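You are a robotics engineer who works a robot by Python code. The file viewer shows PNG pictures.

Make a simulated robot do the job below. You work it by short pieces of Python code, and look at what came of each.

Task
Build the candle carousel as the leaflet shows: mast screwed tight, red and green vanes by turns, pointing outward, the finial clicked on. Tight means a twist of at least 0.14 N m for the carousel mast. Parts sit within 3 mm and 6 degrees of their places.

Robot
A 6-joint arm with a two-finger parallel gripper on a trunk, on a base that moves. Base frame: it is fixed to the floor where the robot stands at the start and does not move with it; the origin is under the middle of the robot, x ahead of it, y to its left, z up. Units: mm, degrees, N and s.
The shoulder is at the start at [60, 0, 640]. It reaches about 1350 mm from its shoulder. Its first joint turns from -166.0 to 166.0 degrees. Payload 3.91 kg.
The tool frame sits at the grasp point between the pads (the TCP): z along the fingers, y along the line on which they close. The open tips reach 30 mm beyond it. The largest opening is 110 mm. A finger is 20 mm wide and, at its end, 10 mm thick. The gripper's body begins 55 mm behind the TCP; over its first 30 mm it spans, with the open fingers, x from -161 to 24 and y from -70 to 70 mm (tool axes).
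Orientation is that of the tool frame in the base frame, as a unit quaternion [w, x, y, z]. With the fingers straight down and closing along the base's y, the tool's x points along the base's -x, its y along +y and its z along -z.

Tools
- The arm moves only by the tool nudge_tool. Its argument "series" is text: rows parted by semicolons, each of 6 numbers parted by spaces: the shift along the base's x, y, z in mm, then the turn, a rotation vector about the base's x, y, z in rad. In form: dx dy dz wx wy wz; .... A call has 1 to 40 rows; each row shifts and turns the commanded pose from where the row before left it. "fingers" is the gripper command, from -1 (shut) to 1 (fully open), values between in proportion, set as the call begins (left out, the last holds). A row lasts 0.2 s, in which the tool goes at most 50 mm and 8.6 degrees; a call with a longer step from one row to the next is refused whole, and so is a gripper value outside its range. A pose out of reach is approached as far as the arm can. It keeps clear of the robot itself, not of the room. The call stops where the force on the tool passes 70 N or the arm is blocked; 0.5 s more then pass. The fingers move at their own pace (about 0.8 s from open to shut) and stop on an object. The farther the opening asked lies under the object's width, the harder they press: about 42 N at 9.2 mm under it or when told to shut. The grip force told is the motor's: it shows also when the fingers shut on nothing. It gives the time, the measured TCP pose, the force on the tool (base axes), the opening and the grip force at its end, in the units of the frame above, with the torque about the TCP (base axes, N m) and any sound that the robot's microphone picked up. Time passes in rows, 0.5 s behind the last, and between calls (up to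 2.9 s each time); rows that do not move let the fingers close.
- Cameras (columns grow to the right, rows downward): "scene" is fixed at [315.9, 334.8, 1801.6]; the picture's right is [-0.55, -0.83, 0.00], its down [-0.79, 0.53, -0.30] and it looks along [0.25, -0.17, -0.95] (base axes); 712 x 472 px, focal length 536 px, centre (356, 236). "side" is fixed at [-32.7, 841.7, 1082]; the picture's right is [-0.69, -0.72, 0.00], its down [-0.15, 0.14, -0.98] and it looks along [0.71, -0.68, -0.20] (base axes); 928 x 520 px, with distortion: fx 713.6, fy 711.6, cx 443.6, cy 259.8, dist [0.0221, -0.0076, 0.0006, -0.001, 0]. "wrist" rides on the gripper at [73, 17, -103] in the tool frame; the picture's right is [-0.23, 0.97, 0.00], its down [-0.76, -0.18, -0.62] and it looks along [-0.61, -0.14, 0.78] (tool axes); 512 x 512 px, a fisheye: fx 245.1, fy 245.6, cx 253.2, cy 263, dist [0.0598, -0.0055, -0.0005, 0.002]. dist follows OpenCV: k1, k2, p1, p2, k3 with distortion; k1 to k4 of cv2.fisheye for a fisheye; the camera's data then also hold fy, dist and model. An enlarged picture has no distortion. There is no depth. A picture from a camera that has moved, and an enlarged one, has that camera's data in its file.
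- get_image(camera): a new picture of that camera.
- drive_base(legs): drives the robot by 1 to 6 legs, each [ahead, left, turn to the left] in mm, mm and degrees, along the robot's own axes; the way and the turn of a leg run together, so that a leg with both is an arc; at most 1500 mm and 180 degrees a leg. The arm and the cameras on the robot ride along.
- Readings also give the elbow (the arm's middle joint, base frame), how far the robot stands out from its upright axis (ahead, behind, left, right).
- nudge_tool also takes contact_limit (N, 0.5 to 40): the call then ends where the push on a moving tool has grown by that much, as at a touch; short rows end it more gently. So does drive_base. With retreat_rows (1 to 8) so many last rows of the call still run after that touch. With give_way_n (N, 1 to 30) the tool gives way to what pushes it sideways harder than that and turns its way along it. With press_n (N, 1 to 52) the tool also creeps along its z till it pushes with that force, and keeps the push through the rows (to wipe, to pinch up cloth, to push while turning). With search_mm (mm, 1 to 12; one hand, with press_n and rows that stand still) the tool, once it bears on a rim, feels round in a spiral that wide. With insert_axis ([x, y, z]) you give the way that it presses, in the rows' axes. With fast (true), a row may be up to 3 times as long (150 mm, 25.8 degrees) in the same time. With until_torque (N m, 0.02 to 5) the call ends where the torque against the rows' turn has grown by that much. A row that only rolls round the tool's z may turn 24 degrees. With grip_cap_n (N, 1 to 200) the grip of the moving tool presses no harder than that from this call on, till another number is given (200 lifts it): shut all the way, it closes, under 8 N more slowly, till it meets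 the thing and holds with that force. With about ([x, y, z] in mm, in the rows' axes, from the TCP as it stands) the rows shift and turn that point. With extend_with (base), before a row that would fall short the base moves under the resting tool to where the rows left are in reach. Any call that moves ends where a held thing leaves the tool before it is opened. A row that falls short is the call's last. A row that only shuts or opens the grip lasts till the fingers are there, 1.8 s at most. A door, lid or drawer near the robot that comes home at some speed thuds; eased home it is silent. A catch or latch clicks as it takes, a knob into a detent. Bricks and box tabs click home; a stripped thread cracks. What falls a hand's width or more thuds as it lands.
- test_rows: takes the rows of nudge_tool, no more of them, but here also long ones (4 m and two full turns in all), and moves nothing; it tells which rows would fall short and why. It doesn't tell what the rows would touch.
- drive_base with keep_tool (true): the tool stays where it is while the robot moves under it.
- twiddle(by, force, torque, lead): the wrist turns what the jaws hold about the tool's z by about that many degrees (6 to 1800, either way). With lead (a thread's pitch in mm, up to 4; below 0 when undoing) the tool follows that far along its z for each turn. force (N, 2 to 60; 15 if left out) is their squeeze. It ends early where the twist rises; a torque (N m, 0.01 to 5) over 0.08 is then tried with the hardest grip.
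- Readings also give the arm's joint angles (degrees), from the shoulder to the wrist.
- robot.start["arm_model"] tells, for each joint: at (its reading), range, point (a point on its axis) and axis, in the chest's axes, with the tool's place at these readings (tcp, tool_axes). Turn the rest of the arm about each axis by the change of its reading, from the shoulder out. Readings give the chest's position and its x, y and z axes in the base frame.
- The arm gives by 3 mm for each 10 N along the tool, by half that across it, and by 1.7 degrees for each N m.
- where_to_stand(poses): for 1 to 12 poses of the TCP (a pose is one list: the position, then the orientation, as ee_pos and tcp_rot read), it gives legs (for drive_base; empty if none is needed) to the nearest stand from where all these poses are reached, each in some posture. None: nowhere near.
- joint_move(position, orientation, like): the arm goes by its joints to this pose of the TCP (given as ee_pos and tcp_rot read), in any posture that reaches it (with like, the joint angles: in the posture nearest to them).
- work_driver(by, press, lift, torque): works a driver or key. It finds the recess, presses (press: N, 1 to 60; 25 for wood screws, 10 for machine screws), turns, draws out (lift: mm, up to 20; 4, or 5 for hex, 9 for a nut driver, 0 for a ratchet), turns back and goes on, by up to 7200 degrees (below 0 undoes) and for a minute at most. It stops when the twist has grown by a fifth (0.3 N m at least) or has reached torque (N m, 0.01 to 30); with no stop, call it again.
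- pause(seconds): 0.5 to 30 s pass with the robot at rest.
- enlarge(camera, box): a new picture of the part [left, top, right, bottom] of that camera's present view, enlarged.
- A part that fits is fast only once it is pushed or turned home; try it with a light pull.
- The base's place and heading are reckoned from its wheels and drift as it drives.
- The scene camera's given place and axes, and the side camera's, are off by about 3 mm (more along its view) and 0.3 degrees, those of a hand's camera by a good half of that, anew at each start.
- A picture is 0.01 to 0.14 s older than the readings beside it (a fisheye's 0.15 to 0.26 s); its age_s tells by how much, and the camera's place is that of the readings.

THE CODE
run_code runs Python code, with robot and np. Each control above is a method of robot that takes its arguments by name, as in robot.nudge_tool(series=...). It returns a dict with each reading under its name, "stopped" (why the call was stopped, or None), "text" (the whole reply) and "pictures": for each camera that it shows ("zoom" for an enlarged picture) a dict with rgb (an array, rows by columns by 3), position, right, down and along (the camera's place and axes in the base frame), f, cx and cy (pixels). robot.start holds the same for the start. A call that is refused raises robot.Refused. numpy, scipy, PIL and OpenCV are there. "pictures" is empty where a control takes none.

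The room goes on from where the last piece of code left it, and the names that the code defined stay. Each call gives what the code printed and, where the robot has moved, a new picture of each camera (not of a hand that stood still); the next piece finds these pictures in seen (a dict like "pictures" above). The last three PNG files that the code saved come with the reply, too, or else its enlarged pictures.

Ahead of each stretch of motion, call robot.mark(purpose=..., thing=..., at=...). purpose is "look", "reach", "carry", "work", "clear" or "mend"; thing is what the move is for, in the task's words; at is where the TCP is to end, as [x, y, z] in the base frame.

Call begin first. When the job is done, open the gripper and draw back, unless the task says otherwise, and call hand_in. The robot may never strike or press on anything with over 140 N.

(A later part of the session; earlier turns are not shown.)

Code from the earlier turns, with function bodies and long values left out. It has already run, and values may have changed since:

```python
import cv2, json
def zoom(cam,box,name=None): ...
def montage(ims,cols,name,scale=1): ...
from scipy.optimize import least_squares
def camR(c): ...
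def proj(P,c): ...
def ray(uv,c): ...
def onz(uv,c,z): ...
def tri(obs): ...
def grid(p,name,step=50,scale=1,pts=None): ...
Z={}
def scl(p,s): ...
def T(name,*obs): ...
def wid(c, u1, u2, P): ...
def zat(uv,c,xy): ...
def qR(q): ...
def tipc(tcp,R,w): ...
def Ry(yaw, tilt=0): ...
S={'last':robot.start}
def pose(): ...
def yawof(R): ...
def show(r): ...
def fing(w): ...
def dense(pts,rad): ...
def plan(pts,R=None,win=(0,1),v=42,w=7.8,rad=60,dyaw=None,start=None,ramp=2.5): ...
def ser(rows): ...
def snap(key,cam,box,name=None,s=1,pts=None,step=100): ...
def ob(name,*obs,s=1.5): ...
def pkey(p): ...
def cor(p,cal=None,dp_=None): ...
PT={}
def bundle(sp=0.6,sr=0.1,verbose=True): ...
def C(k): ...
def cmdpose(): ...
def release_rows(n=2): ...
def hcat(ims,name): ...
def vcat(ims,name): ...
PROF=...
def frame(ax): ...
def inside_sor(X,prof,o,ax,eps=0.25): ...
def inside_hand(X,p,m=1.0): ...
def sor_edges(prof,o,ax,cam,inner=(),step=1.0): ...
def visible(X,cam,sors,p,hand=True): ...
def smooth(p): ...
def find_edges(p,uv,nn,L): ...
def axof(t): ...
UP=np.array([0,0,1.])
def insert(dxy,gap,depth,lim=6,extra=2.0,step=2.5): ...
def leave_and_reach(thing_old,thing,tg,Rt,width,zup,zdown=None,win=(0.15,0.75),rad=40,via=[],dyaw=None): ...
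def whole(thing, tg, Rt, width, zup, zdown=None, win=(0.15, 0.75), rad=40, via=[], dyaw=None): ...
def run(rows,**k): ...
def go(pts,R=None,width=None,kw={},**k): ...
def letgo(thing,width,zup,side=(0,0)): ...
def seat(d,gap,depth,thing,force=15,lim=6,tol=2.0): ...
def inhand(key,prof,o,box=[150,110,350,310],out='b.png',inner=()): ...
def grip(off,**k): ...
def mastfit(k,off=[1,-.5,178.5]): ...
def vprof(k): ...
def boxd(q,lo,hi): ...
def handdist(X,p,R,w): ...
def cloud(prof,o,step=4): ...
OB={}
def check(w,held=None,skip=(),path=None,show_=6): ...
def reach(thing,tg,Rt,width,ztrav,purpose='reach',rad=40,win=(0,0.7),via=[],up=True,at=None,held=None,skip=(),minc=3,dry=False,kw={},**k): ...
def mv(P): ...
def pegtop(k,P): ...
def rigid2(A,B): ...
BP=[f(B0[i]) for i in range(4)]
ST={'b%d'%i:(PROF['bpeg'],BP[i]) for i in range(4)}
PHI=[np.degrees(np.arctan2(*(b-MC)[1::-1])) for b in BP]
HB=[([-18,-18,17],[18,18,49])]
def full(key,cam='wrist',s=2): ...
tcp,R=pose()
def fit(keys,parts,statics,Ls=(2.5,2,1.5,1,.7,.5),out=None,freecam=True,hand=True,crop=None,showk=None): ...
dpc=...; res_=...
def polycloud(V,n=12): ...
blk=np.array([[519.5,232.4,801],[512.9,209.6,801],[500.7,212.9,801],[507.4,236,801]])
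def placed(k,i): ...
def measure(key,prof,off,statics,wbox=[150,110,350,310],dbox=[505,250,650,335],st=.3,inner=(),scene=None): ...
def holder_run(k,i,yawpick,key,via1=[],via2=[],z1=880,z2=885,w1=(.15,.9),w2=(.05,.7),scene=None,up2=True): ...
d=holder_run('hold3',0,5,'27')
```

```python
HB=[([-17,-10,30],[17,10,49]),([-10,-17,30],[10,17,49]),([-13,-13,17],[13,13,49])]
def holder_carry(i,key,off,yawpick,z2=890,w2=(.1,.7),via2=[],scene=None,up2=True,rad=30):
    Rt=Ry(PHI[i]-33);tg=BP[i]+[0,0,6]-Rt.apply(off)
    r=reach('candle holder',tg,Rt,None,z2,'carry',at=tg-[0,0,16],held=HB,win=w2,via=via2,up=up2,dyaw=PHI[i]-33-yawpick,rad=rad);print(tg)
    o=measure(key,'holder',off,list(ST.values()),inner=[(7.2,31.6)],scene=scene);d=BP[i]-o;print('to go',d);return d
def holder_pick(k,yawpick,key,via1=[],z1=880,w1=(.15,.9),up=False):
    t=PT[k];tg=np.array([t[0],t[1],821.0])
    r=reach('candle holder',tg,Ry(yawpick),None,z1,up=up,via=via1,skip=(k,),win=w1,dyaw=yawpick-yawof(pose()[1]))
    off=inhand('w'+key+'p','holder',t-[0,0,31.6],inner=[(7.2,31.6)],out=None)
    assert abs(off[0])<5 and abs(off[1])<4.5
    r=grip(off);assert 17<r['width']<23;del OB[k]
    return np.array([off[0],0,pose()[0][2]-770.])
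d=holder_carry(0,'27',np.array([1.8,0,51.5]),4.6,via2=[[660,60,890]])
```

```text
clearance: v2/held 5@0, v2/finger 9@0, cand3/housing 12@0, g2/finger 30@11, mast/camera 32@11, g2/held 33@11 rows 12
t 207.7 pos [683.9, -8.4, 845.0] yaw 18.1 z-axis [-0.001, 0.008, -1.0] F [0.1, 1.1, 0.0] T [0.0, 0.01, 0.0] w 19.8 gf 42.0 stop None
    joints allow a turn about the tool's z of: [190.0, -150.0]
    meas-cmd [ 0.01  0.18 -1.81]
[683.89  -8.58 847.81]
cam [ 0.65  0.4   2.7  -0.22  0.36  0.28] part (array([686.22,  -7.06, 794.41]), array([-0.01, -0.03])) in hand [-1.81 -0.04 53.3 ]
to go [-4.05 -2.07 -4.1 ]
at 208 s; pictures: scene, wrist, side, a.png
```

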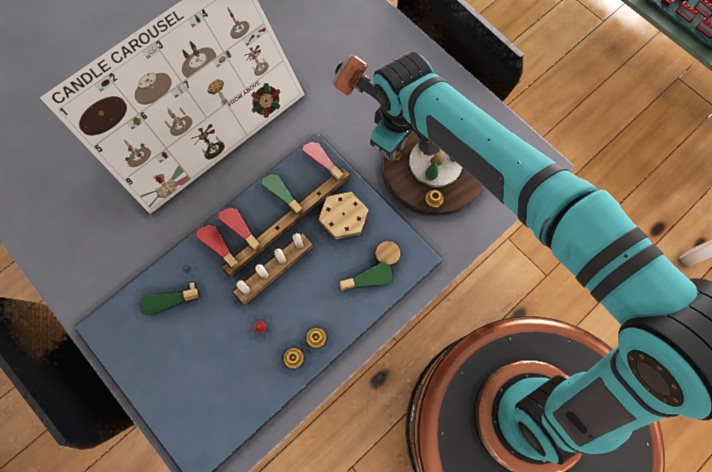

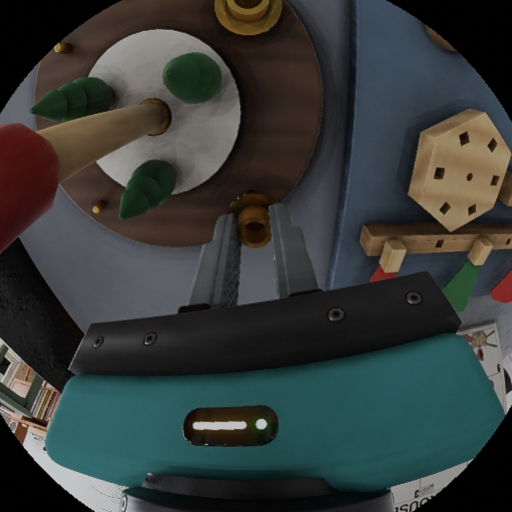

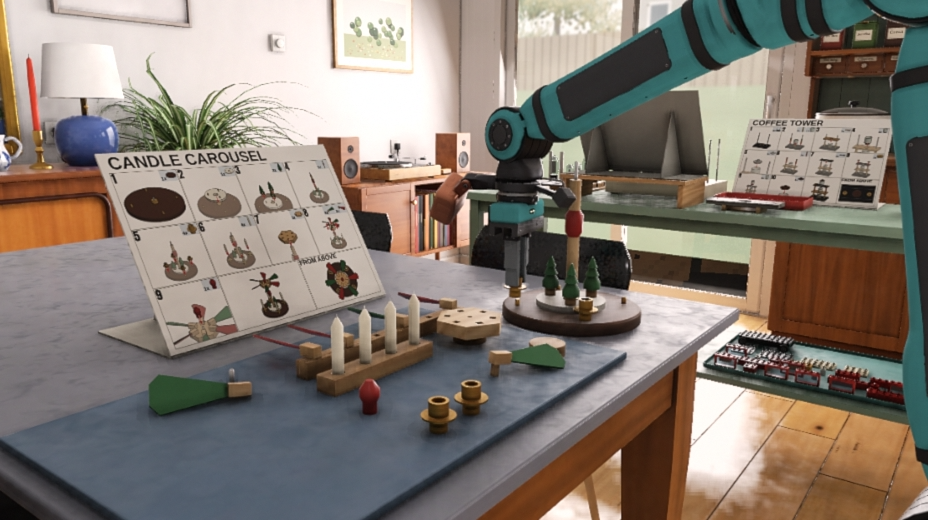

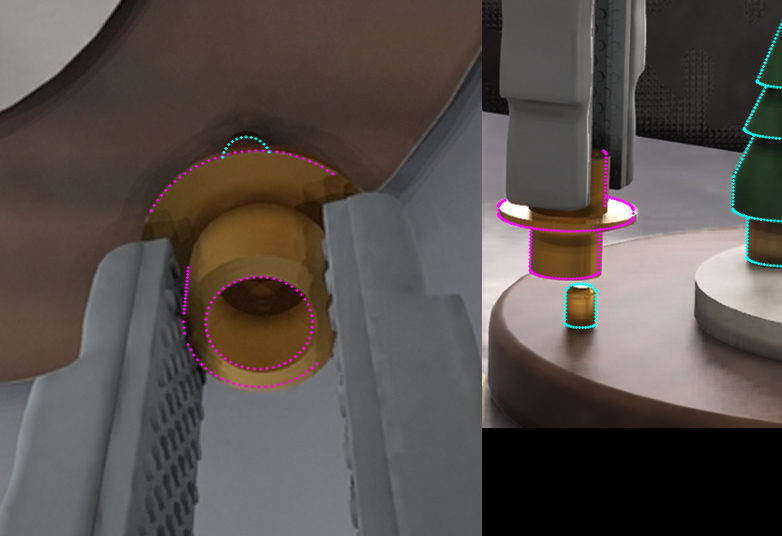

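```python
ok=seat([-3.9,-2.0],4.1,10,'candle holder')
q=snap('d28','side',[495,250,640,335],'b.png',1)
```

```text
t 209.3 pos [679.6, -11.0, 839.9] yaw 17.9 z-axis [0.003, 0.005, -1.0] F [0.7, -2.2, -1.3] T [-0.1, -0.04, 0.0] w 19.8 gf 41.9 stop stopped in row 5: the force on the tool changed by as much as was asked; the commanded pose now lies on the row's line, as far along as the tool got
    joints allow a turn about the tool's z of: [190.0, -150.0] | stopped in row 5: the force on the tool changed by as much as was asked; the commanded pose now lies on the row's line, as far along as the tool got
sank 5.100000000000023 of 14.1
at 209 s; pictures: scene, wrist, side, b.png
```

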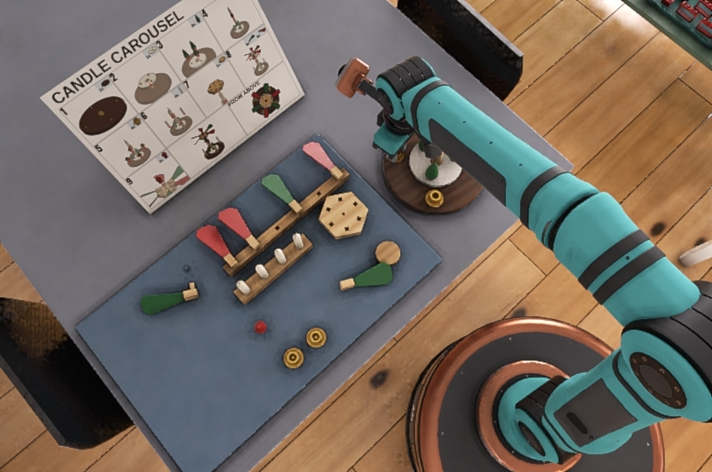

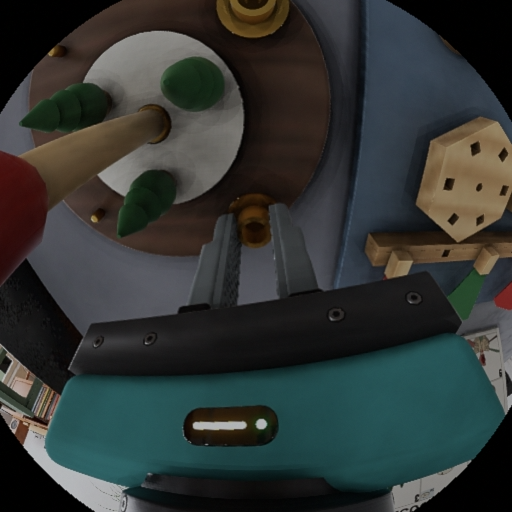

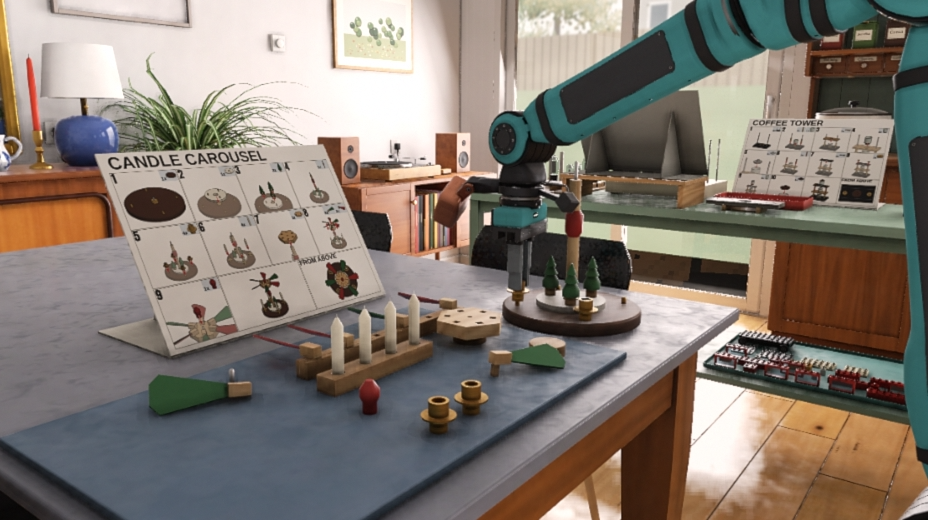

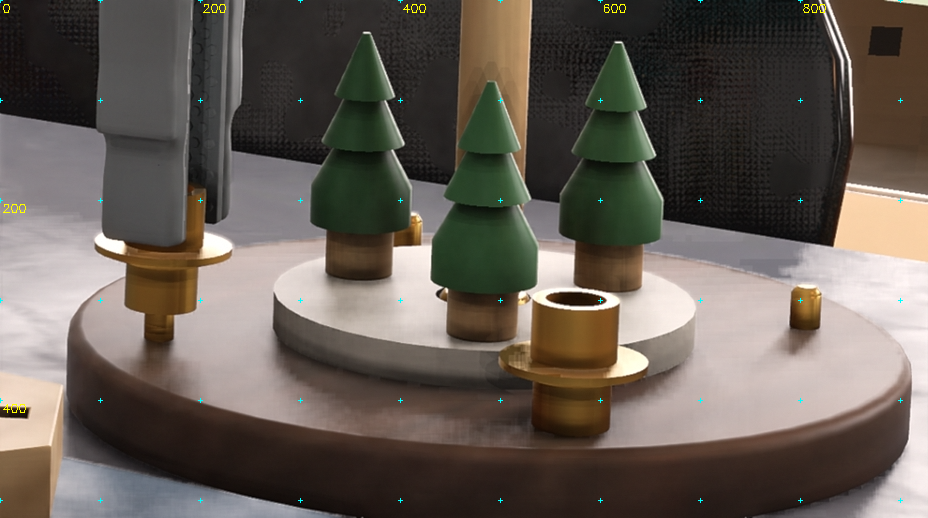

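```python
ok=seat([0.3,-0.7],0,9,'candle holder',lim=8)
q=snap('d28','side',[495,250,640,335],'b.png',1)
```

```text
t 210.8 pos [679.0, -11.1, 829.5] yaw 17.9 z-axis [0.005, 0.007, -1.0] F [2.2, 1.1, 3.4] T [0.01, -0.08, -0.02] w 19.8 gf 41.3 stop None
    joints allow a turn about the tool's z of: [190.0, -150.0]
    meas-cmd [-0.79  0.27  0.21]
sank 10.399999999999977 of 9
t 211.6 pos [679.0, -11.0, 829.3] yaw 17.9 z-axis [0.005, 0.007, -1.0] F [1.2, 2.4, 14.9] T [-0.01, 0.02, 0.0] w 19.8 gf 41.6 stop None
    mean force: [1.55, 1.25, 10.66] | joints allow a turn about the tool's z of: [190.0, -150.0]
sank 10.600000000000023
at 212 s; pictures: scene, wrist, side, b.png
```

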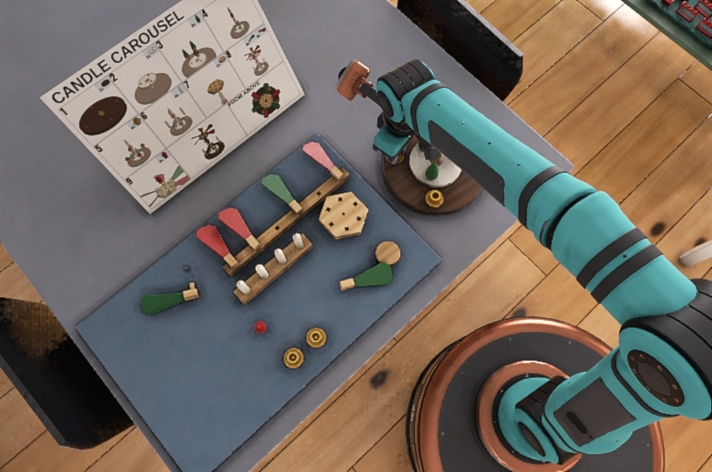

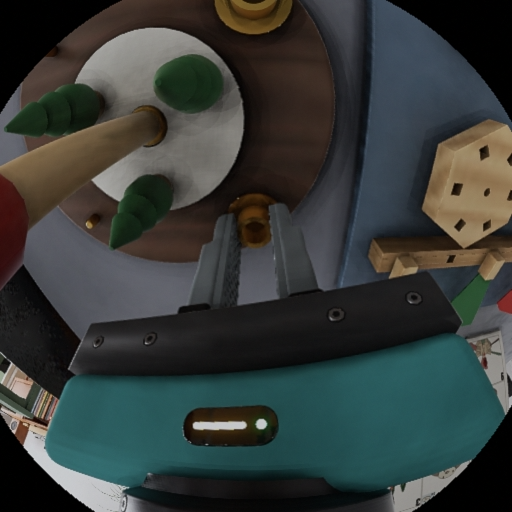

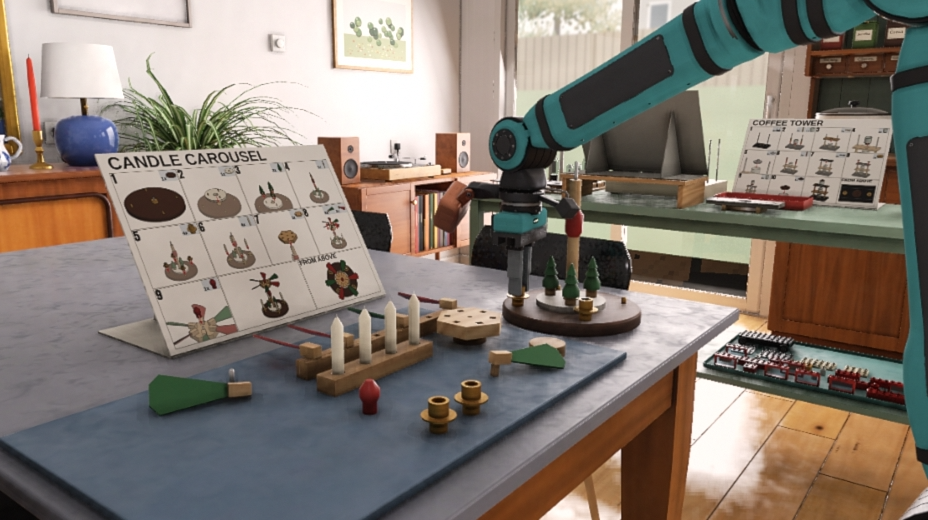

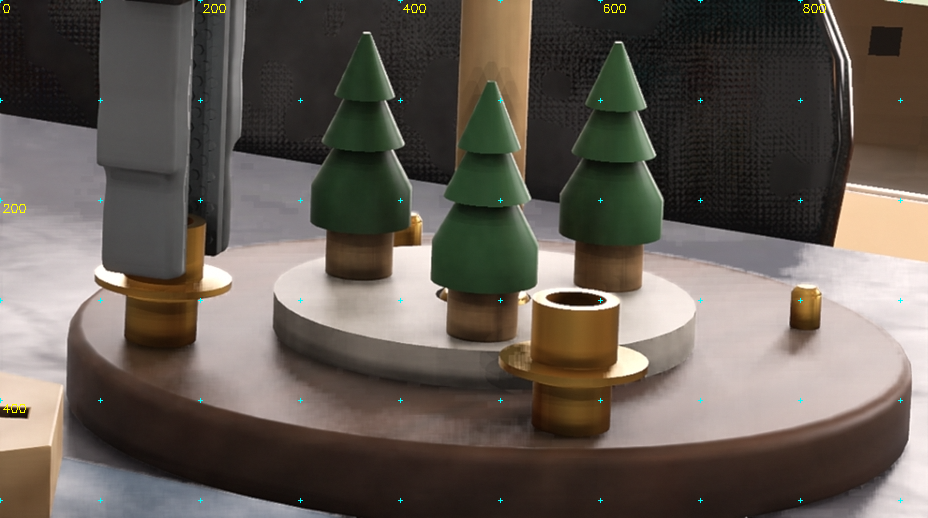

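```python
placed(0,0)
r=letgo('candle holder',34,862)
off=holder_pick('hold1',-15,'29',via1=[[660,70,885]],z1=885,w1=(.2,.9))
d=holder_carry(1,'29',off-[1.5,0,0],-15,z2=900,w2=(.2,.85),via2=[[745,-20,900]],scene=[385,100,485,200],rad=45)
```

```text
t 212.9 pos [678.8, -10.2, 862.5] yaw 17.9 z-axis [0.005, 0.007, -1.0] F [0.5, -0.7, -1.3] T [-0.03, 0.02, 0.0] w 33.7 gf 0.1 stop None
    joints allow a turn about the tool's z of: [190.0, -150.0]
    meas-cmd [-0.2  0.8  0.5]
clearance: hold0/finger 10@13, cand2/housing 13@13, cand3/housing 21@13, H0/finger 21@0, g2/finger 24@0, cand1/housing 26@13 rows 14
t 216.0 pos [459.2, 329.1, 818.9] yaw -15.1 z-axis [-0.006, -0.001, -1.0] F [-0.1, -0.5, -0.5] T [-0.04, -0.01, 0.01] w 33.7 gf 0.1 stop None
    joints allow a turn about the tool's z of: [110.0, -220.0]
    meas-cmd [ 0.39  1.52 -1.1 ]
part [457.73 327.45 767.91] in tool [ 0.7  -1.83 51.  ]
t 216.6 pos [459.2, 327.6, 819.1] yaw -15.1 z-axis [-0.006, -0.001, -1.0] F [0.4, 1.9, 0.8] T [0.0, -0.06, -0.06] w 18.5 gf 42.4 stop None
    joints allow a turn about the tool's z of: [110.0, -220.0]
    meas-cmd [ 0.61  0.83 -0.9 ]
clearance: cand2/housing 12@0, mast/body 13@14, hold0/finger 17@0, hold0/held 19@0, cand3/housing 20@0, cand1/housing 26@0 rows 18
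t 221.3 pos [694.4, -131.1, 845.5] yaw -72.6 z-axis [0.0, -0.003, -1.0] F [0.0, -0.4, -0.3] T [0.0, 0.02, 0.01] w 18.5 gf 41.4 stop None
    joints allow a turn about the tool's z of: [110.0, -230.0]
    meas-cmd [ 0.32 -0.16  1.15]
[ 694.08 -130.94  845.35]
cam [ 1.2  -1.32 -1.54  0.1   0.07  0.15] part (array([ 695.19, -132.15,  796.03]), array([-0.04,  0.09])) in hand [ 0.51 -0.3  47.93]
to go [-0.87  0.44 -5.78]
at 221 s; pictures: scene, wrist, side, a.png
```

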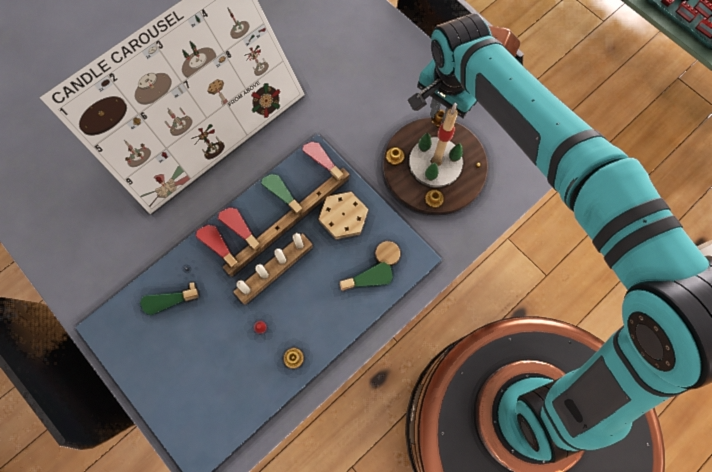

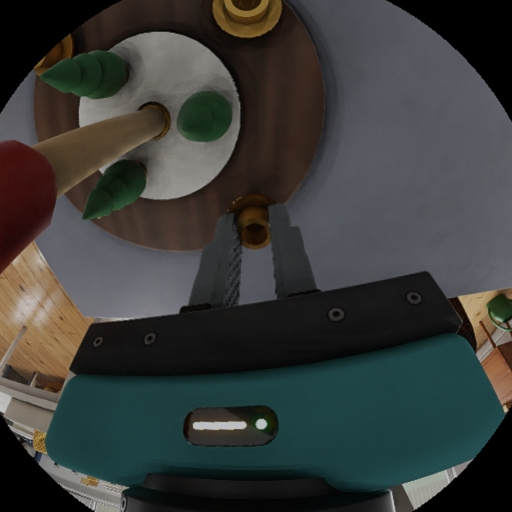

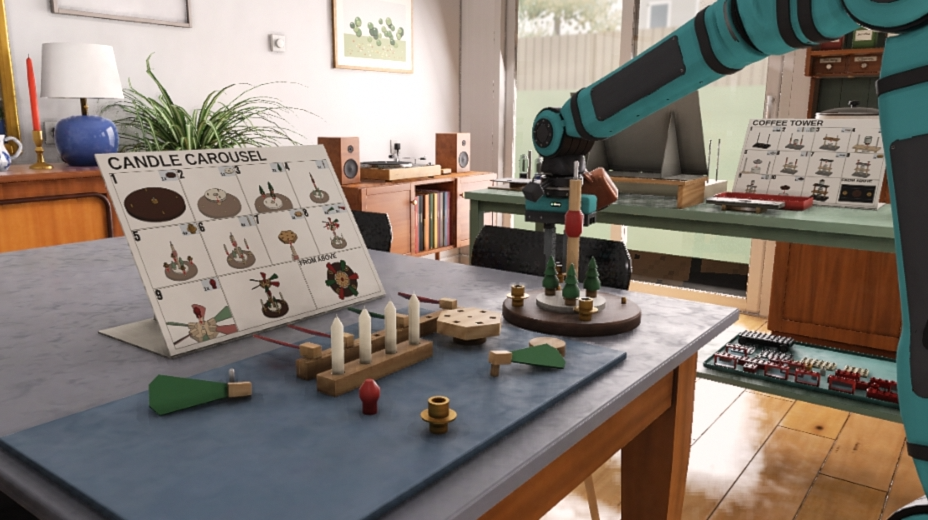

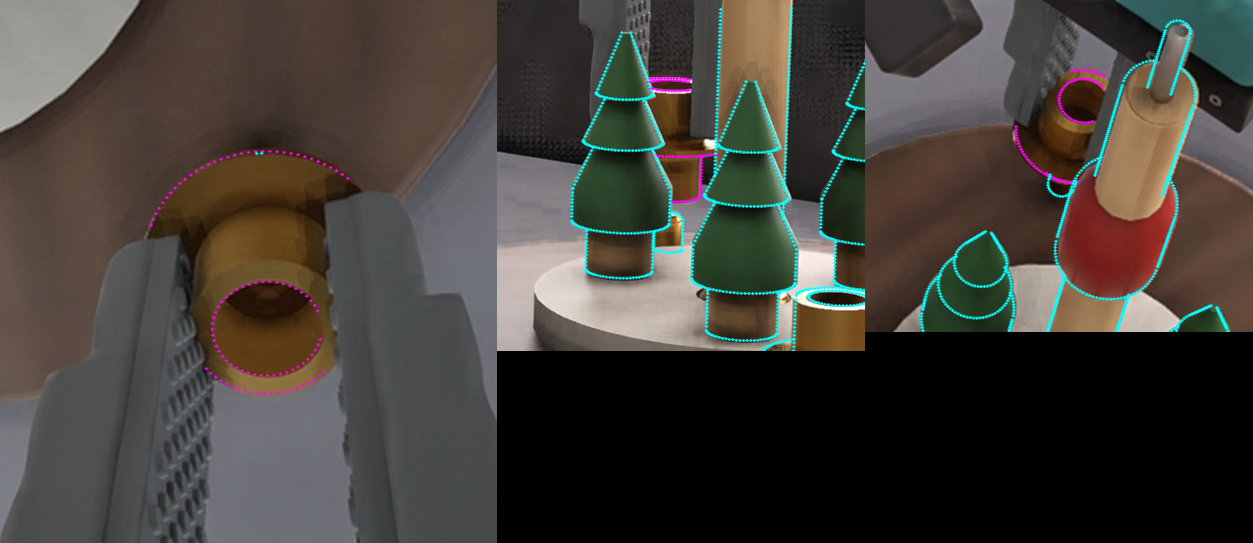

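```python
def seat(d,gap,depth,thing,force=15,lim=8,tries=2,prows=3):
    z0=pose()[0][2]
    r=insert(d,gap,depth,lim);sank=z0-pose()[0][2];print('sank',sank,'of',gap+depth)
    for _ in range(tries):
        F=np.array(r['force'][:2],float)
        if sank>gap+depth-4 or np.linalg.norm(F)<1.3:break
        r=insert(F/np.linalg.norm(F)*min(.8,.3*np.linalg.norm(F)),0,gap+depth-sank,lim);sank=z0-pose()[0][2];print('sank',sank)
    if sank>gap+depth-4:
        robot.mark(purpose='work',thing=thing,at=(pose()[0]-[0,0,.5]).tolist())
        r=run([np.zeros(6)]*prows,press_n=force);print('sank',z0-pose()[0][2]);return True
    return False
ok=seat([-0.9,0.45],5.8,10,'candle holder');print(ok)
o=measure('30','holder',[0.5,0,48.5],list(ST.values()),inner=[(7.2,31.6)],scene=[385,100,485,200]);print(BP[1]-o)
```

```text
t 223.1 pos [692.9, -130.7, 828.8] yaw -72.6 z-axis [0.002, -0.004, -1.0] F [-2.0, -3.6, 6.2] T [-0.15, 0.08, 0.04] w 18.5 gf 41.7 stop None
    joints allow a turn about the tool's z of: [110.0, -230.0]
    meas-cmd [-0.41 -0.14  2.25]
sank 16.700000000000045 of 15.8
t 223.9 pos [693.0, -130.7, 828.8] yaw -72.6 z-axis [0.0, -0.003, -1.0] F [-2.6, -3.3, 15.1] T [-0.08, 0.17, 0.0] w 18.5 gf 42.5 stop None
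    mean force: [-2.74, -3.63, 11.37] | joints allow a turn about the tool's z of: [110.0, -230.0]
sank 16.700000000000045
True
cam [0.64 0.13 0.23 0.04 0.09 0.22] part (array([ 694.55, -131.26,  779.75]), array([-0.07,  0.12])) in hand [-0.79  0.67 49.28]
[-0.22 -0.45 10.5 ]
at 224 s; pictures: scene, wrist, side, a.png
```

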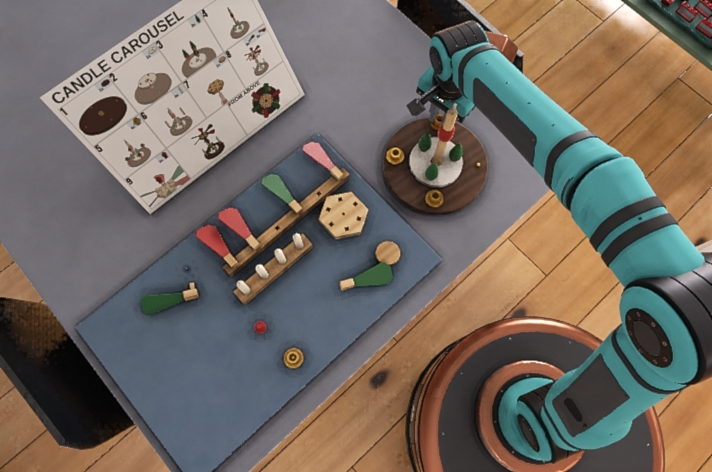

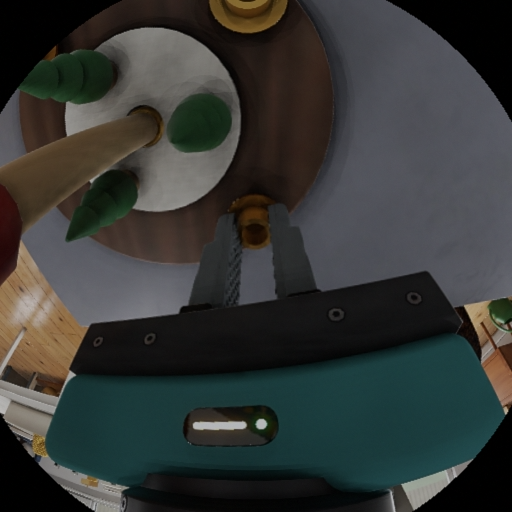

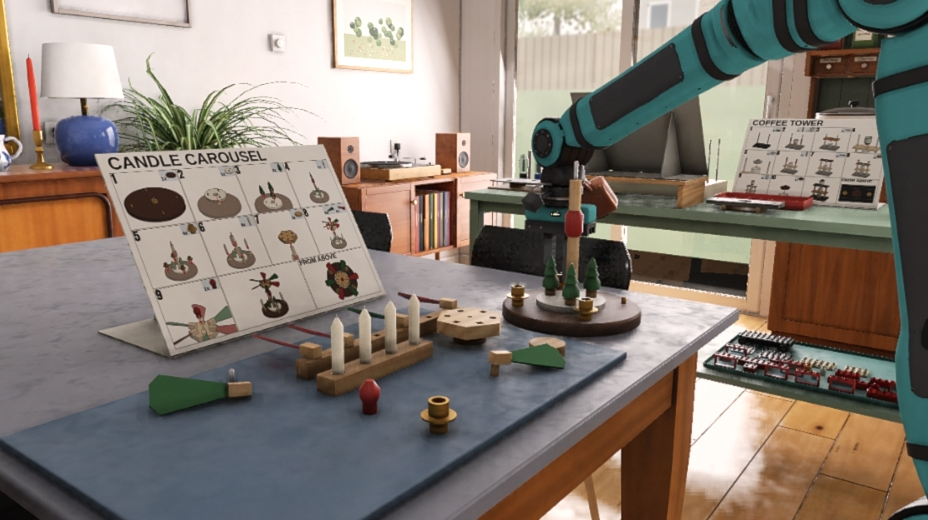

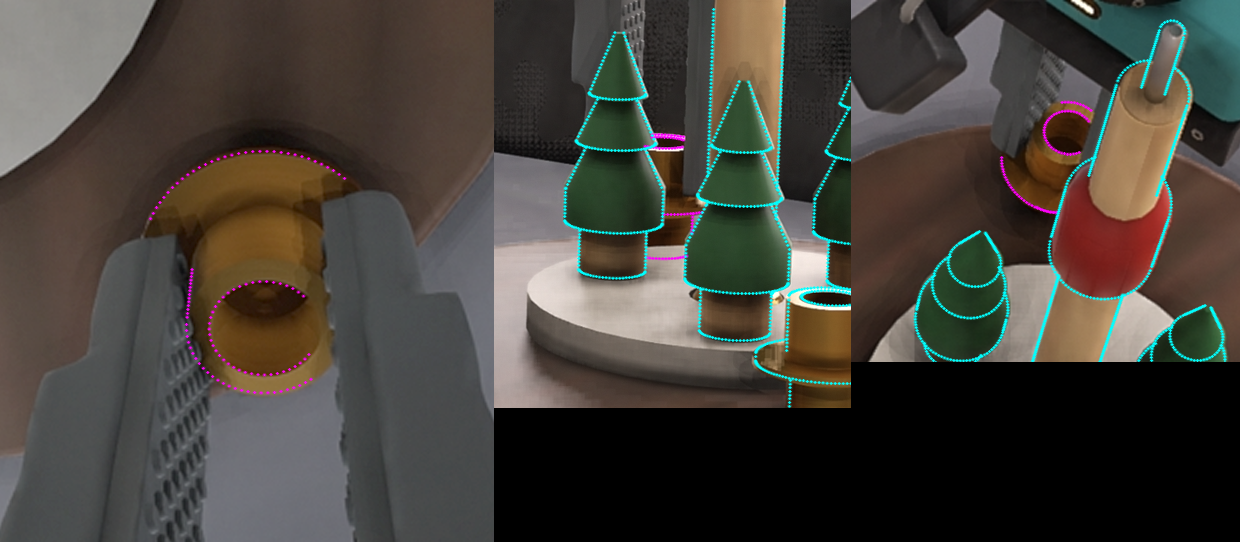

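```python
placed(0,1)
r=letgo('candle holder',34,866)
off=holder_pick('hold0',-105,'31',via1=[[750,-90,895],[735,60,900]],z1=900,w1=(.35,.9))
d=holder_carry(2,'31',off-[1.5,0,0],-105,z2=885,w2=(.05,.7),via2=[[490,-110,885]],scene=None,rad=45)
```

```text
t 225.3 pos [692.8, -130.7, 864.6] yaw -72.7 z-axis [-0.001, -0.002, -1.0] F [-1.5, -0.5, -0.9] T [-0.03, 0.0, 0.0] w 34.2 gf 0.1 stop None
    joints allow a turn about the tool's z of: [110.0, -230.0]
    meas-cmd [-0.2  0.  -1.4]
clearance: H1/finger 25@0, cand3/finger 25@12, mast/body 26@1, mast/housing 28@8, mast/camera 35@0, g2/finger 39@2 rows 20
t 230.4 pos [452.7, 381.8, 819.7] yaw -104.6 z-axis [0.001, -0.002, -1.0] F [0.6, -0.5, 0.3] T [0.03, 0.0, 0.0] w 34.2 gf 0.1 stop None
    joints allow a turn about the tool's z of: [20.0, -320.0]
    meas-cmd [ 2.33 -0.98 -0.3 ]
part [452.15 383.48 772.48] in tool [ 1.54 -1.03 47.21]
t 231.2 pos [451.8, 382.0, 818.2] yaw -104.6 z-axis [0.001, -0.004, -1.0] F [1.2, 0.4, 1.9] T [-0.02, -0.02, -0.02] w 18.5 gf 42.4 stop None
    joints allow a turn about the tool's z of: [20.0, -320.0]
    meas-cmd [ 1.3 -0.6 -1.8]
clearance: mast/camera 7@14, g1/held 20@17, g1/finger 25@17, mast/body 34@17, mast/wrist 36@17, v2/held 39@6 rows 18
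t 236.0 pos [571.5, -143.7, 842.3] yaw -162.3 z-axis [0.004, -0.001, -1.0] F [0.6, 0.7, -0.8] T [-0.02, 0.02, -0.02] w 18.5 gf 41.8 stop None
    joints allow a turn about the tool's z of: [20.0, -320.0]
    meas-cmd [-0.18  0.16 -0.95]
[ 571.68 -143.86  844.25]
cam [-1.12  0.75  0.82  0.02 -0.05 -0.1 ] part (array([ 570.87, -143.65,  794.69]), array([0.03, 0.  ])) in hand [ 0.08  0.69 48.44]
to go [ 0.85 -0.2  -4.64]
at 236 s; pictures: scene, wrist, side, a.png
```

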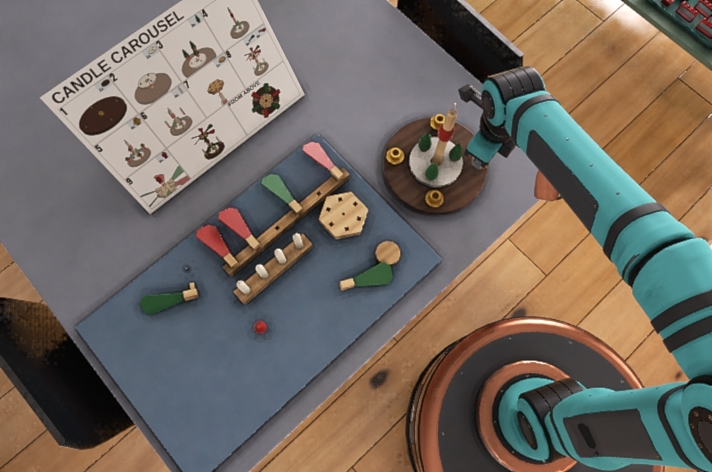

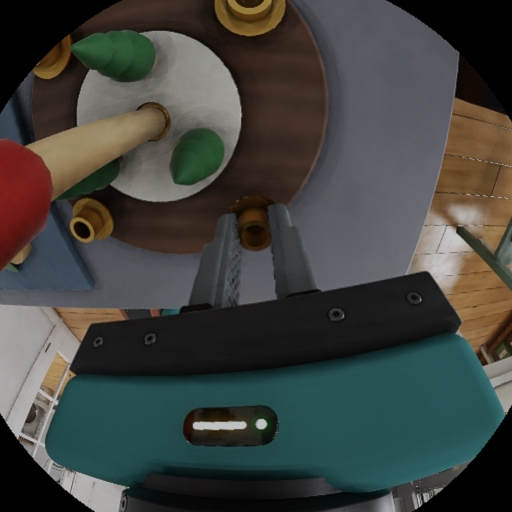

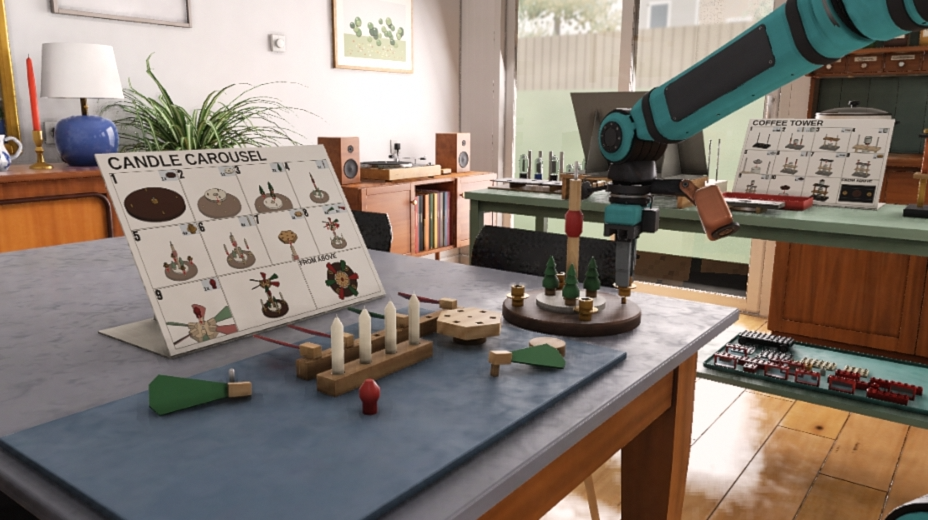

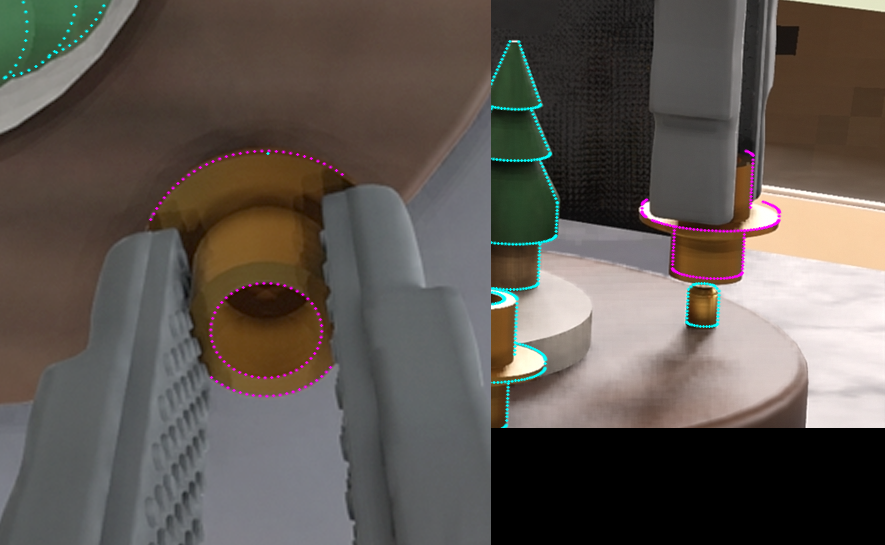

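```python
ok=seat([0.9,-0.1],4.2,10,'candle holder');print(ok)
snap('d32','side',[505,250,650,335],'b.png',1)
c=C('d_cand');t=PT['cand0']
print([zat(uv,c,t)[2].round(1) for uv in [(302,411),(296,196),(294,155),(294,136)]],wid(c,(270,300),(328,300),t),wid(c,(269,412),(335,412),t))
print(onz((291,447),c,790),zat((291,447),c,PT['crack']))
```

```text
t 237.6 pos [572.5, -143.2, 829.0] yaw -162.3 z-axis [0.004, -0.001, -1.0] F [-0.9, -0.9, 5.1] T [-0.02, 0.0, -0.05] w 18.5 gf 42.0 stop None
    joints allow a turn about the tool's z of: [20.0, -320.0]
    meas-cmd [-0.01  0.7   1.95]
sank 13.299999999999955 of 14.2
t 238.4 pos [572.6, -143.3, 828.9] yaw -162.3 z-axis [0.004, -0.001, -1.0] F [-0.2, -0.7, 16.2] T [0.07, 0.13, 0.04] w 18.5 gf 42.0 stop None
    mean force: [0.09, -0.9, 11.22] | joints allow a turn about the tool's z of: [20.0, -320.0]
sank 13.399999999999977
True
[np.float64(790.5), np.float64(845.1), np.float64(855.3), np.float64(860.0)] 13.900039971550733 15.81728686417842
[591.94 406.68 790.  ] [590.04 407.99 790.89]
at 238 s; pictures: scene, wrist, side, b.png
```

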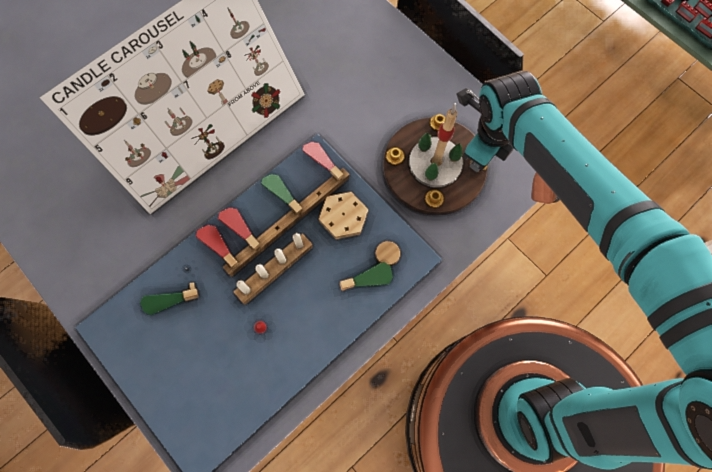

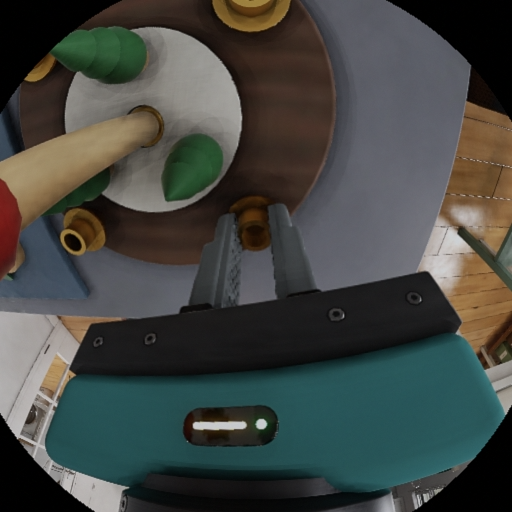

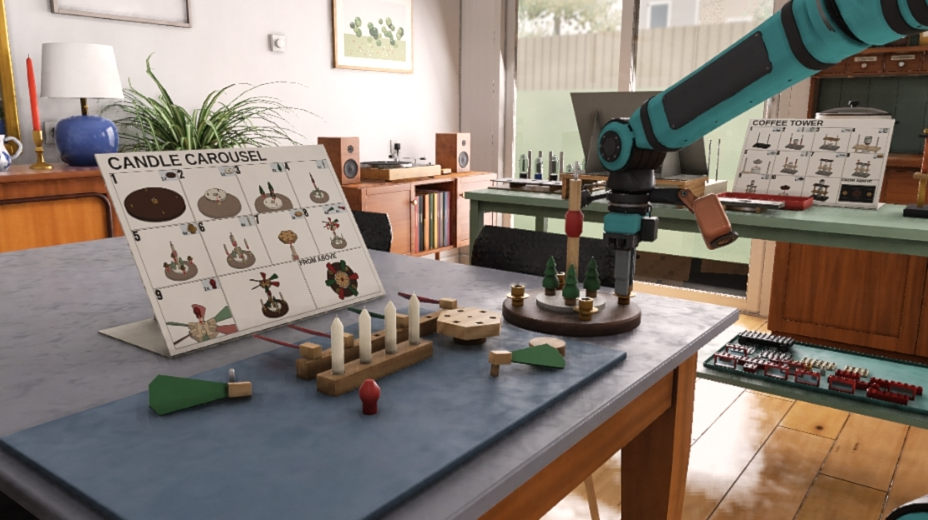

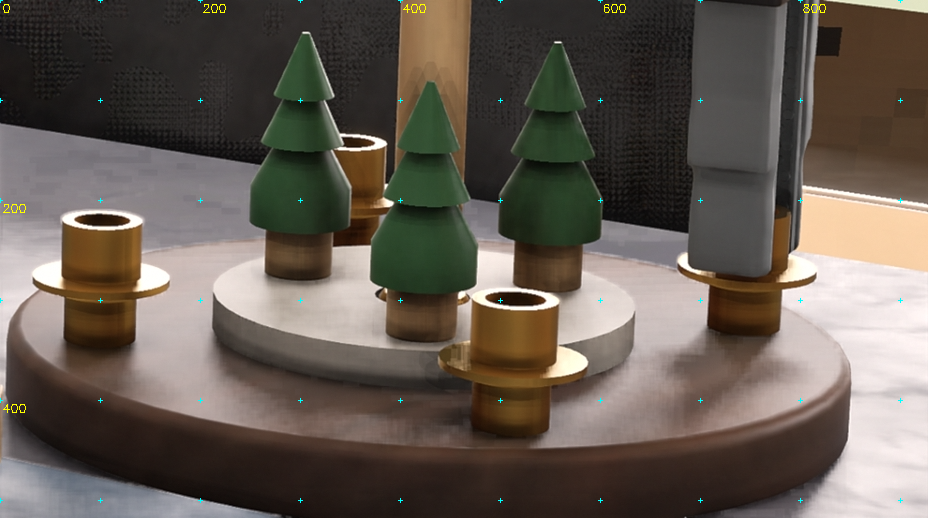

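```python
placed(0,2)
PROF['candle']=[(6.9,0),(6.9,72),(1.8,82.3)]
CZ=773.
r=letgo('candle holder',28,900)
def candle_pick(k,yawpick,key,via1=[],z1=915,w1=(.15,.9),up=False,minc=9):
    t=PT[k];tg=np.array([t[0],t[1],849.0])
    r=reach('candle',tg,Ry(yawpick),None,z1,up=up,via=via1,skip=(k,),win=w1,dyaw=yawpick-yawof(pose()[1]),minc=minc)
    snap('w'+key,'wrist',[150,130,350,330],None,2)
    dpc,res_=fit(['w'+key],[dict(prof=[(6.9,18)]+PROF['candle'][1:],o=np.r_[t[:2],CZ],so=1.5,st=.3)],[],freecam=False,out='b.png')
    tcp,R=pose();off=R.inv().apply(res_[0][0]-tcp);print(res_,'in tool',off);return off
off=candle_pick('cand3',-125,'33',via1=[[530,-130,950],[535,20,950]],w1=(.3,.9))
```

```text
t 240.2 pos [571.9, -142.8, 898.1] yaw -162.3 z-axis [0.002, -0.002, -1.0] F [-0.1, -0.3, -0.6] T [-0.01, 0.01, 0.01] w 28.6 gf 0.0 stop None
    joints allow a turn about the tool's z of: [20.0, -320.0]
    meas-cmd [-0.7  0.5 -1.9]
clearance: cand2/finger 15@14, mast/camera 20@2, cand2/carriage 36@14, mast/body 38@0, g1/finger 39@0, cand2/body 43@14 rows 15
t 244.4 pos [625.6, 258.1, 846.3] yaw -125.5 z-axis [0.005, 0.003, -1.0] F [-0.7, -1.1, -0.5] T [0.03, -0.01, 0.04] w 28.6 gf 0.0 stop None
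    joints allow a turn about the tool's z of: [20.0, -320.0]
    meas-cmd [-2.62  0.2  -1.7 ]
[(array([628.88, 255.99, 774.68]), array([-0.08, -0.08]))] in tool [-0.2   3.7  71.63]
at 244 s; pictures: scene, wrist, side, b.png
```

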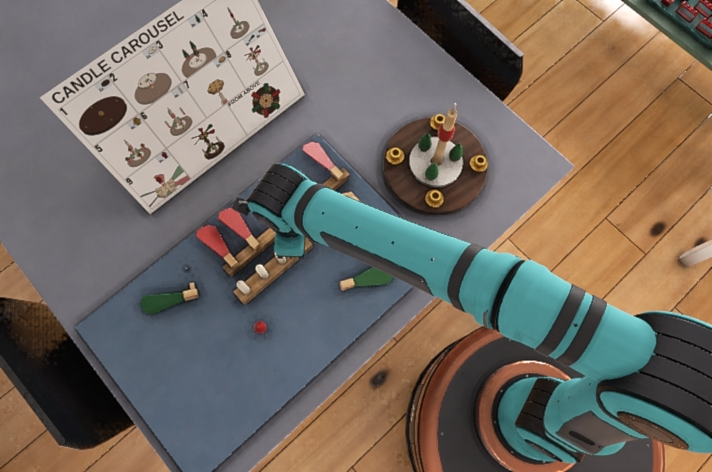

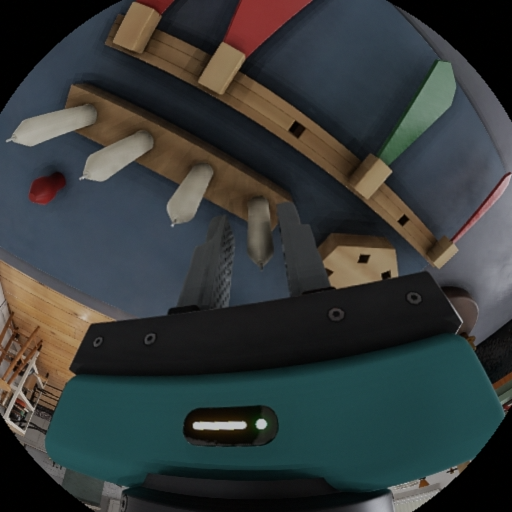

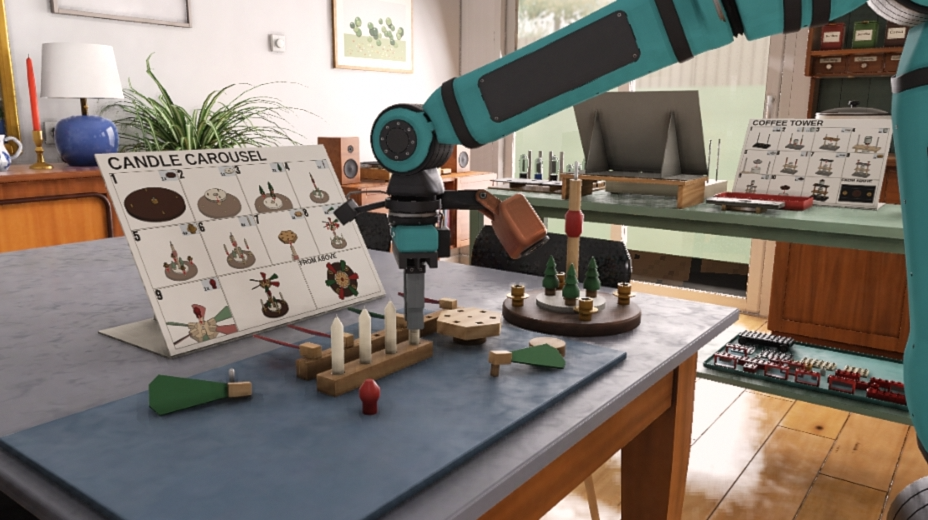

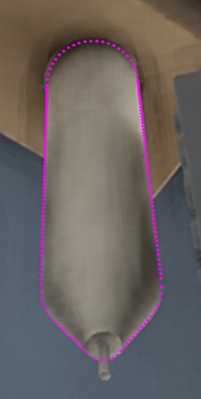

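```python
snap('w33v','wrist',[320,40,480,200],None,2);snap('w33r','wrist',[170,0,330,150],None,2)
CB=[([-7,-7,0],[7,7,78])]
def candle_carry(k,i,key,off,yawpick,via2=[],z2=950,w2=(.15,.75),scene=None,minc=12,dbox=[505,235,650,335]):
    tcp,R=pose()
    r=run([np.r_[R.apply([0,.9*off[1],0]),0,0,0]]+[np.zeros(6)]*2,fingers=-1,grip_cap_n=25);assert 10<r['width']<16;del OB[k]
    off=np.array([off[0],0,pose()[0][2]+.6-CZ]);Rt=Ry(PHI[i]-33);top=BP[i]+[0,0,21.6];tg=top+[0,0,8]-Rt.apply(off)
    r=reach('candle',tg,Rt,None,z2,'carry',at=tg-[0,0,22],held=CB,win=w2,via=via2,dyaw=PHI[i]-33-yawpick,rad=40,minc=minc,skip=('H%d'%i,));print(tg)
    o=measure(key,'candle',off,list(ST.values()),scene=scene,st=1,dbox=dbox);d=top-o;print('to go',d);return d
d=candle_carry('cand3',2,'34',off,-125,via2=[[520,20,950],[515,-130,950]])
```

```text
t 246.1 pos [630.0, 255.7, 846.6] yaw -125.2 z-axis [-0.004, -0.002, -1.0] F [-3.6, 0.1, 4.9] T [-0.02, 0.22, 0.0] w 12.9 gf 24.5 stop None
    mean force: [-0.99, 0.23, 0.9] | joints allow a turn about the tool's z of: [20.0, -320.0]
    meas-cmd [ 0.12 -0.35 -1.16]
clearance: cand2/finger 19@0, mast/camera 29@12, g1/held 30@16, cand2/held 30@0, cand2/carriage 37@0, g1/finger 37@16 rows 17
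t 250.7 pos [573.6, -145.4, 891.0] yaw -162.3 z-axis [0.01, -0.002, -1.0] F [-0.5, 0.2, -0.1] T [0.0, 0.06, 0.06] w 12.9 gf 24.6 stop None
    joints allow a turn about the tool's z of: [20.0, -310.0]
    meas-cmd [ 1.69 -1.61 -1.85]
[ 571.91 -143.79  893.85]
cam [-1.1  -0.71  0.38  0.13  0.01  0.05] part (array([ 575.19, -145.12,  816.66]), array([-0.57, -0.05])) in hand [ 2.17 -0.54 74.75]
to go [-3.47  1.27 -5.01]
at 251 s; pictures: scene, wrist, side, a.png
```

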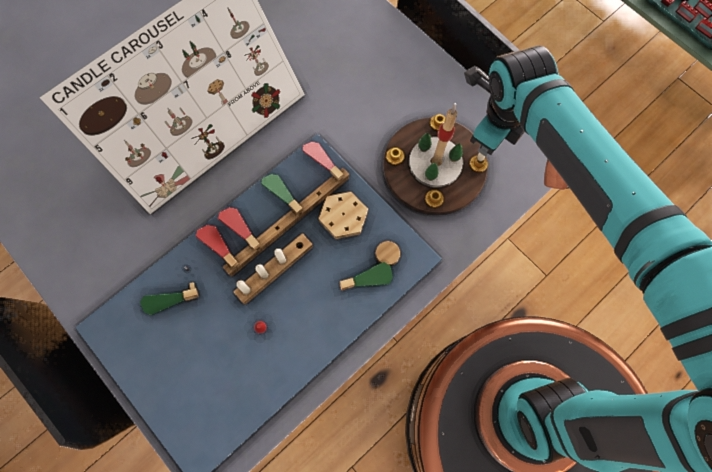

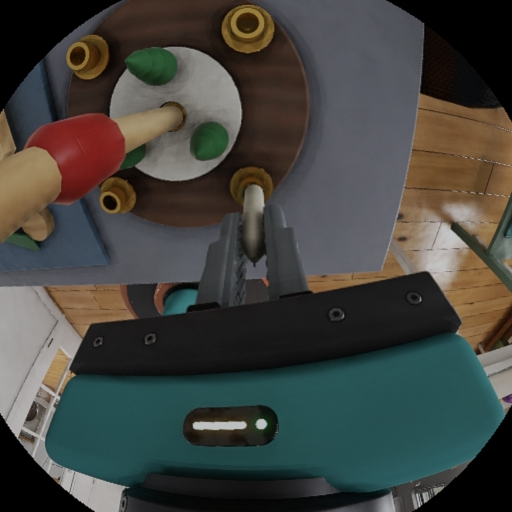

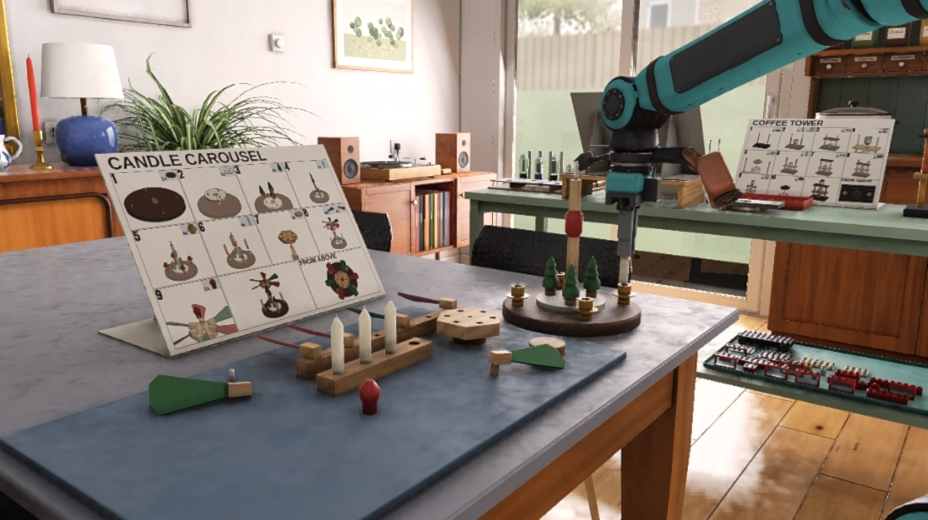

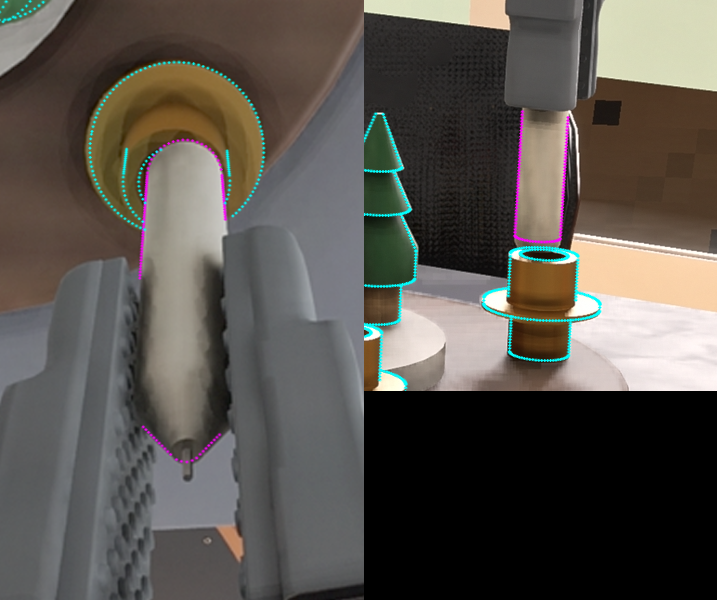

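```python
p=snap('d34b','side',[590,255,660,310],None,1)
pts=np.array([[575.19,-145.12,816.66],BP[2]+[0,0,21.6]])
im=p['rgb'].copy()
for u in proj(pts,C('d34b')):cv2.circle(im,(int(u[0]),int(u[1])),2,(255,0,255),-1)
print(p['f'],p['f']/((pts[0]-p['position'])@p['along']))
q=snap('s34b','scene',[455,135,505,180],None,1)
hcat([im[:,250:700],q['rgb'][:,100:600]],'a.png')
```

```text
6712.9 5.827438165634726
at 251 s; pictures: a.png
```

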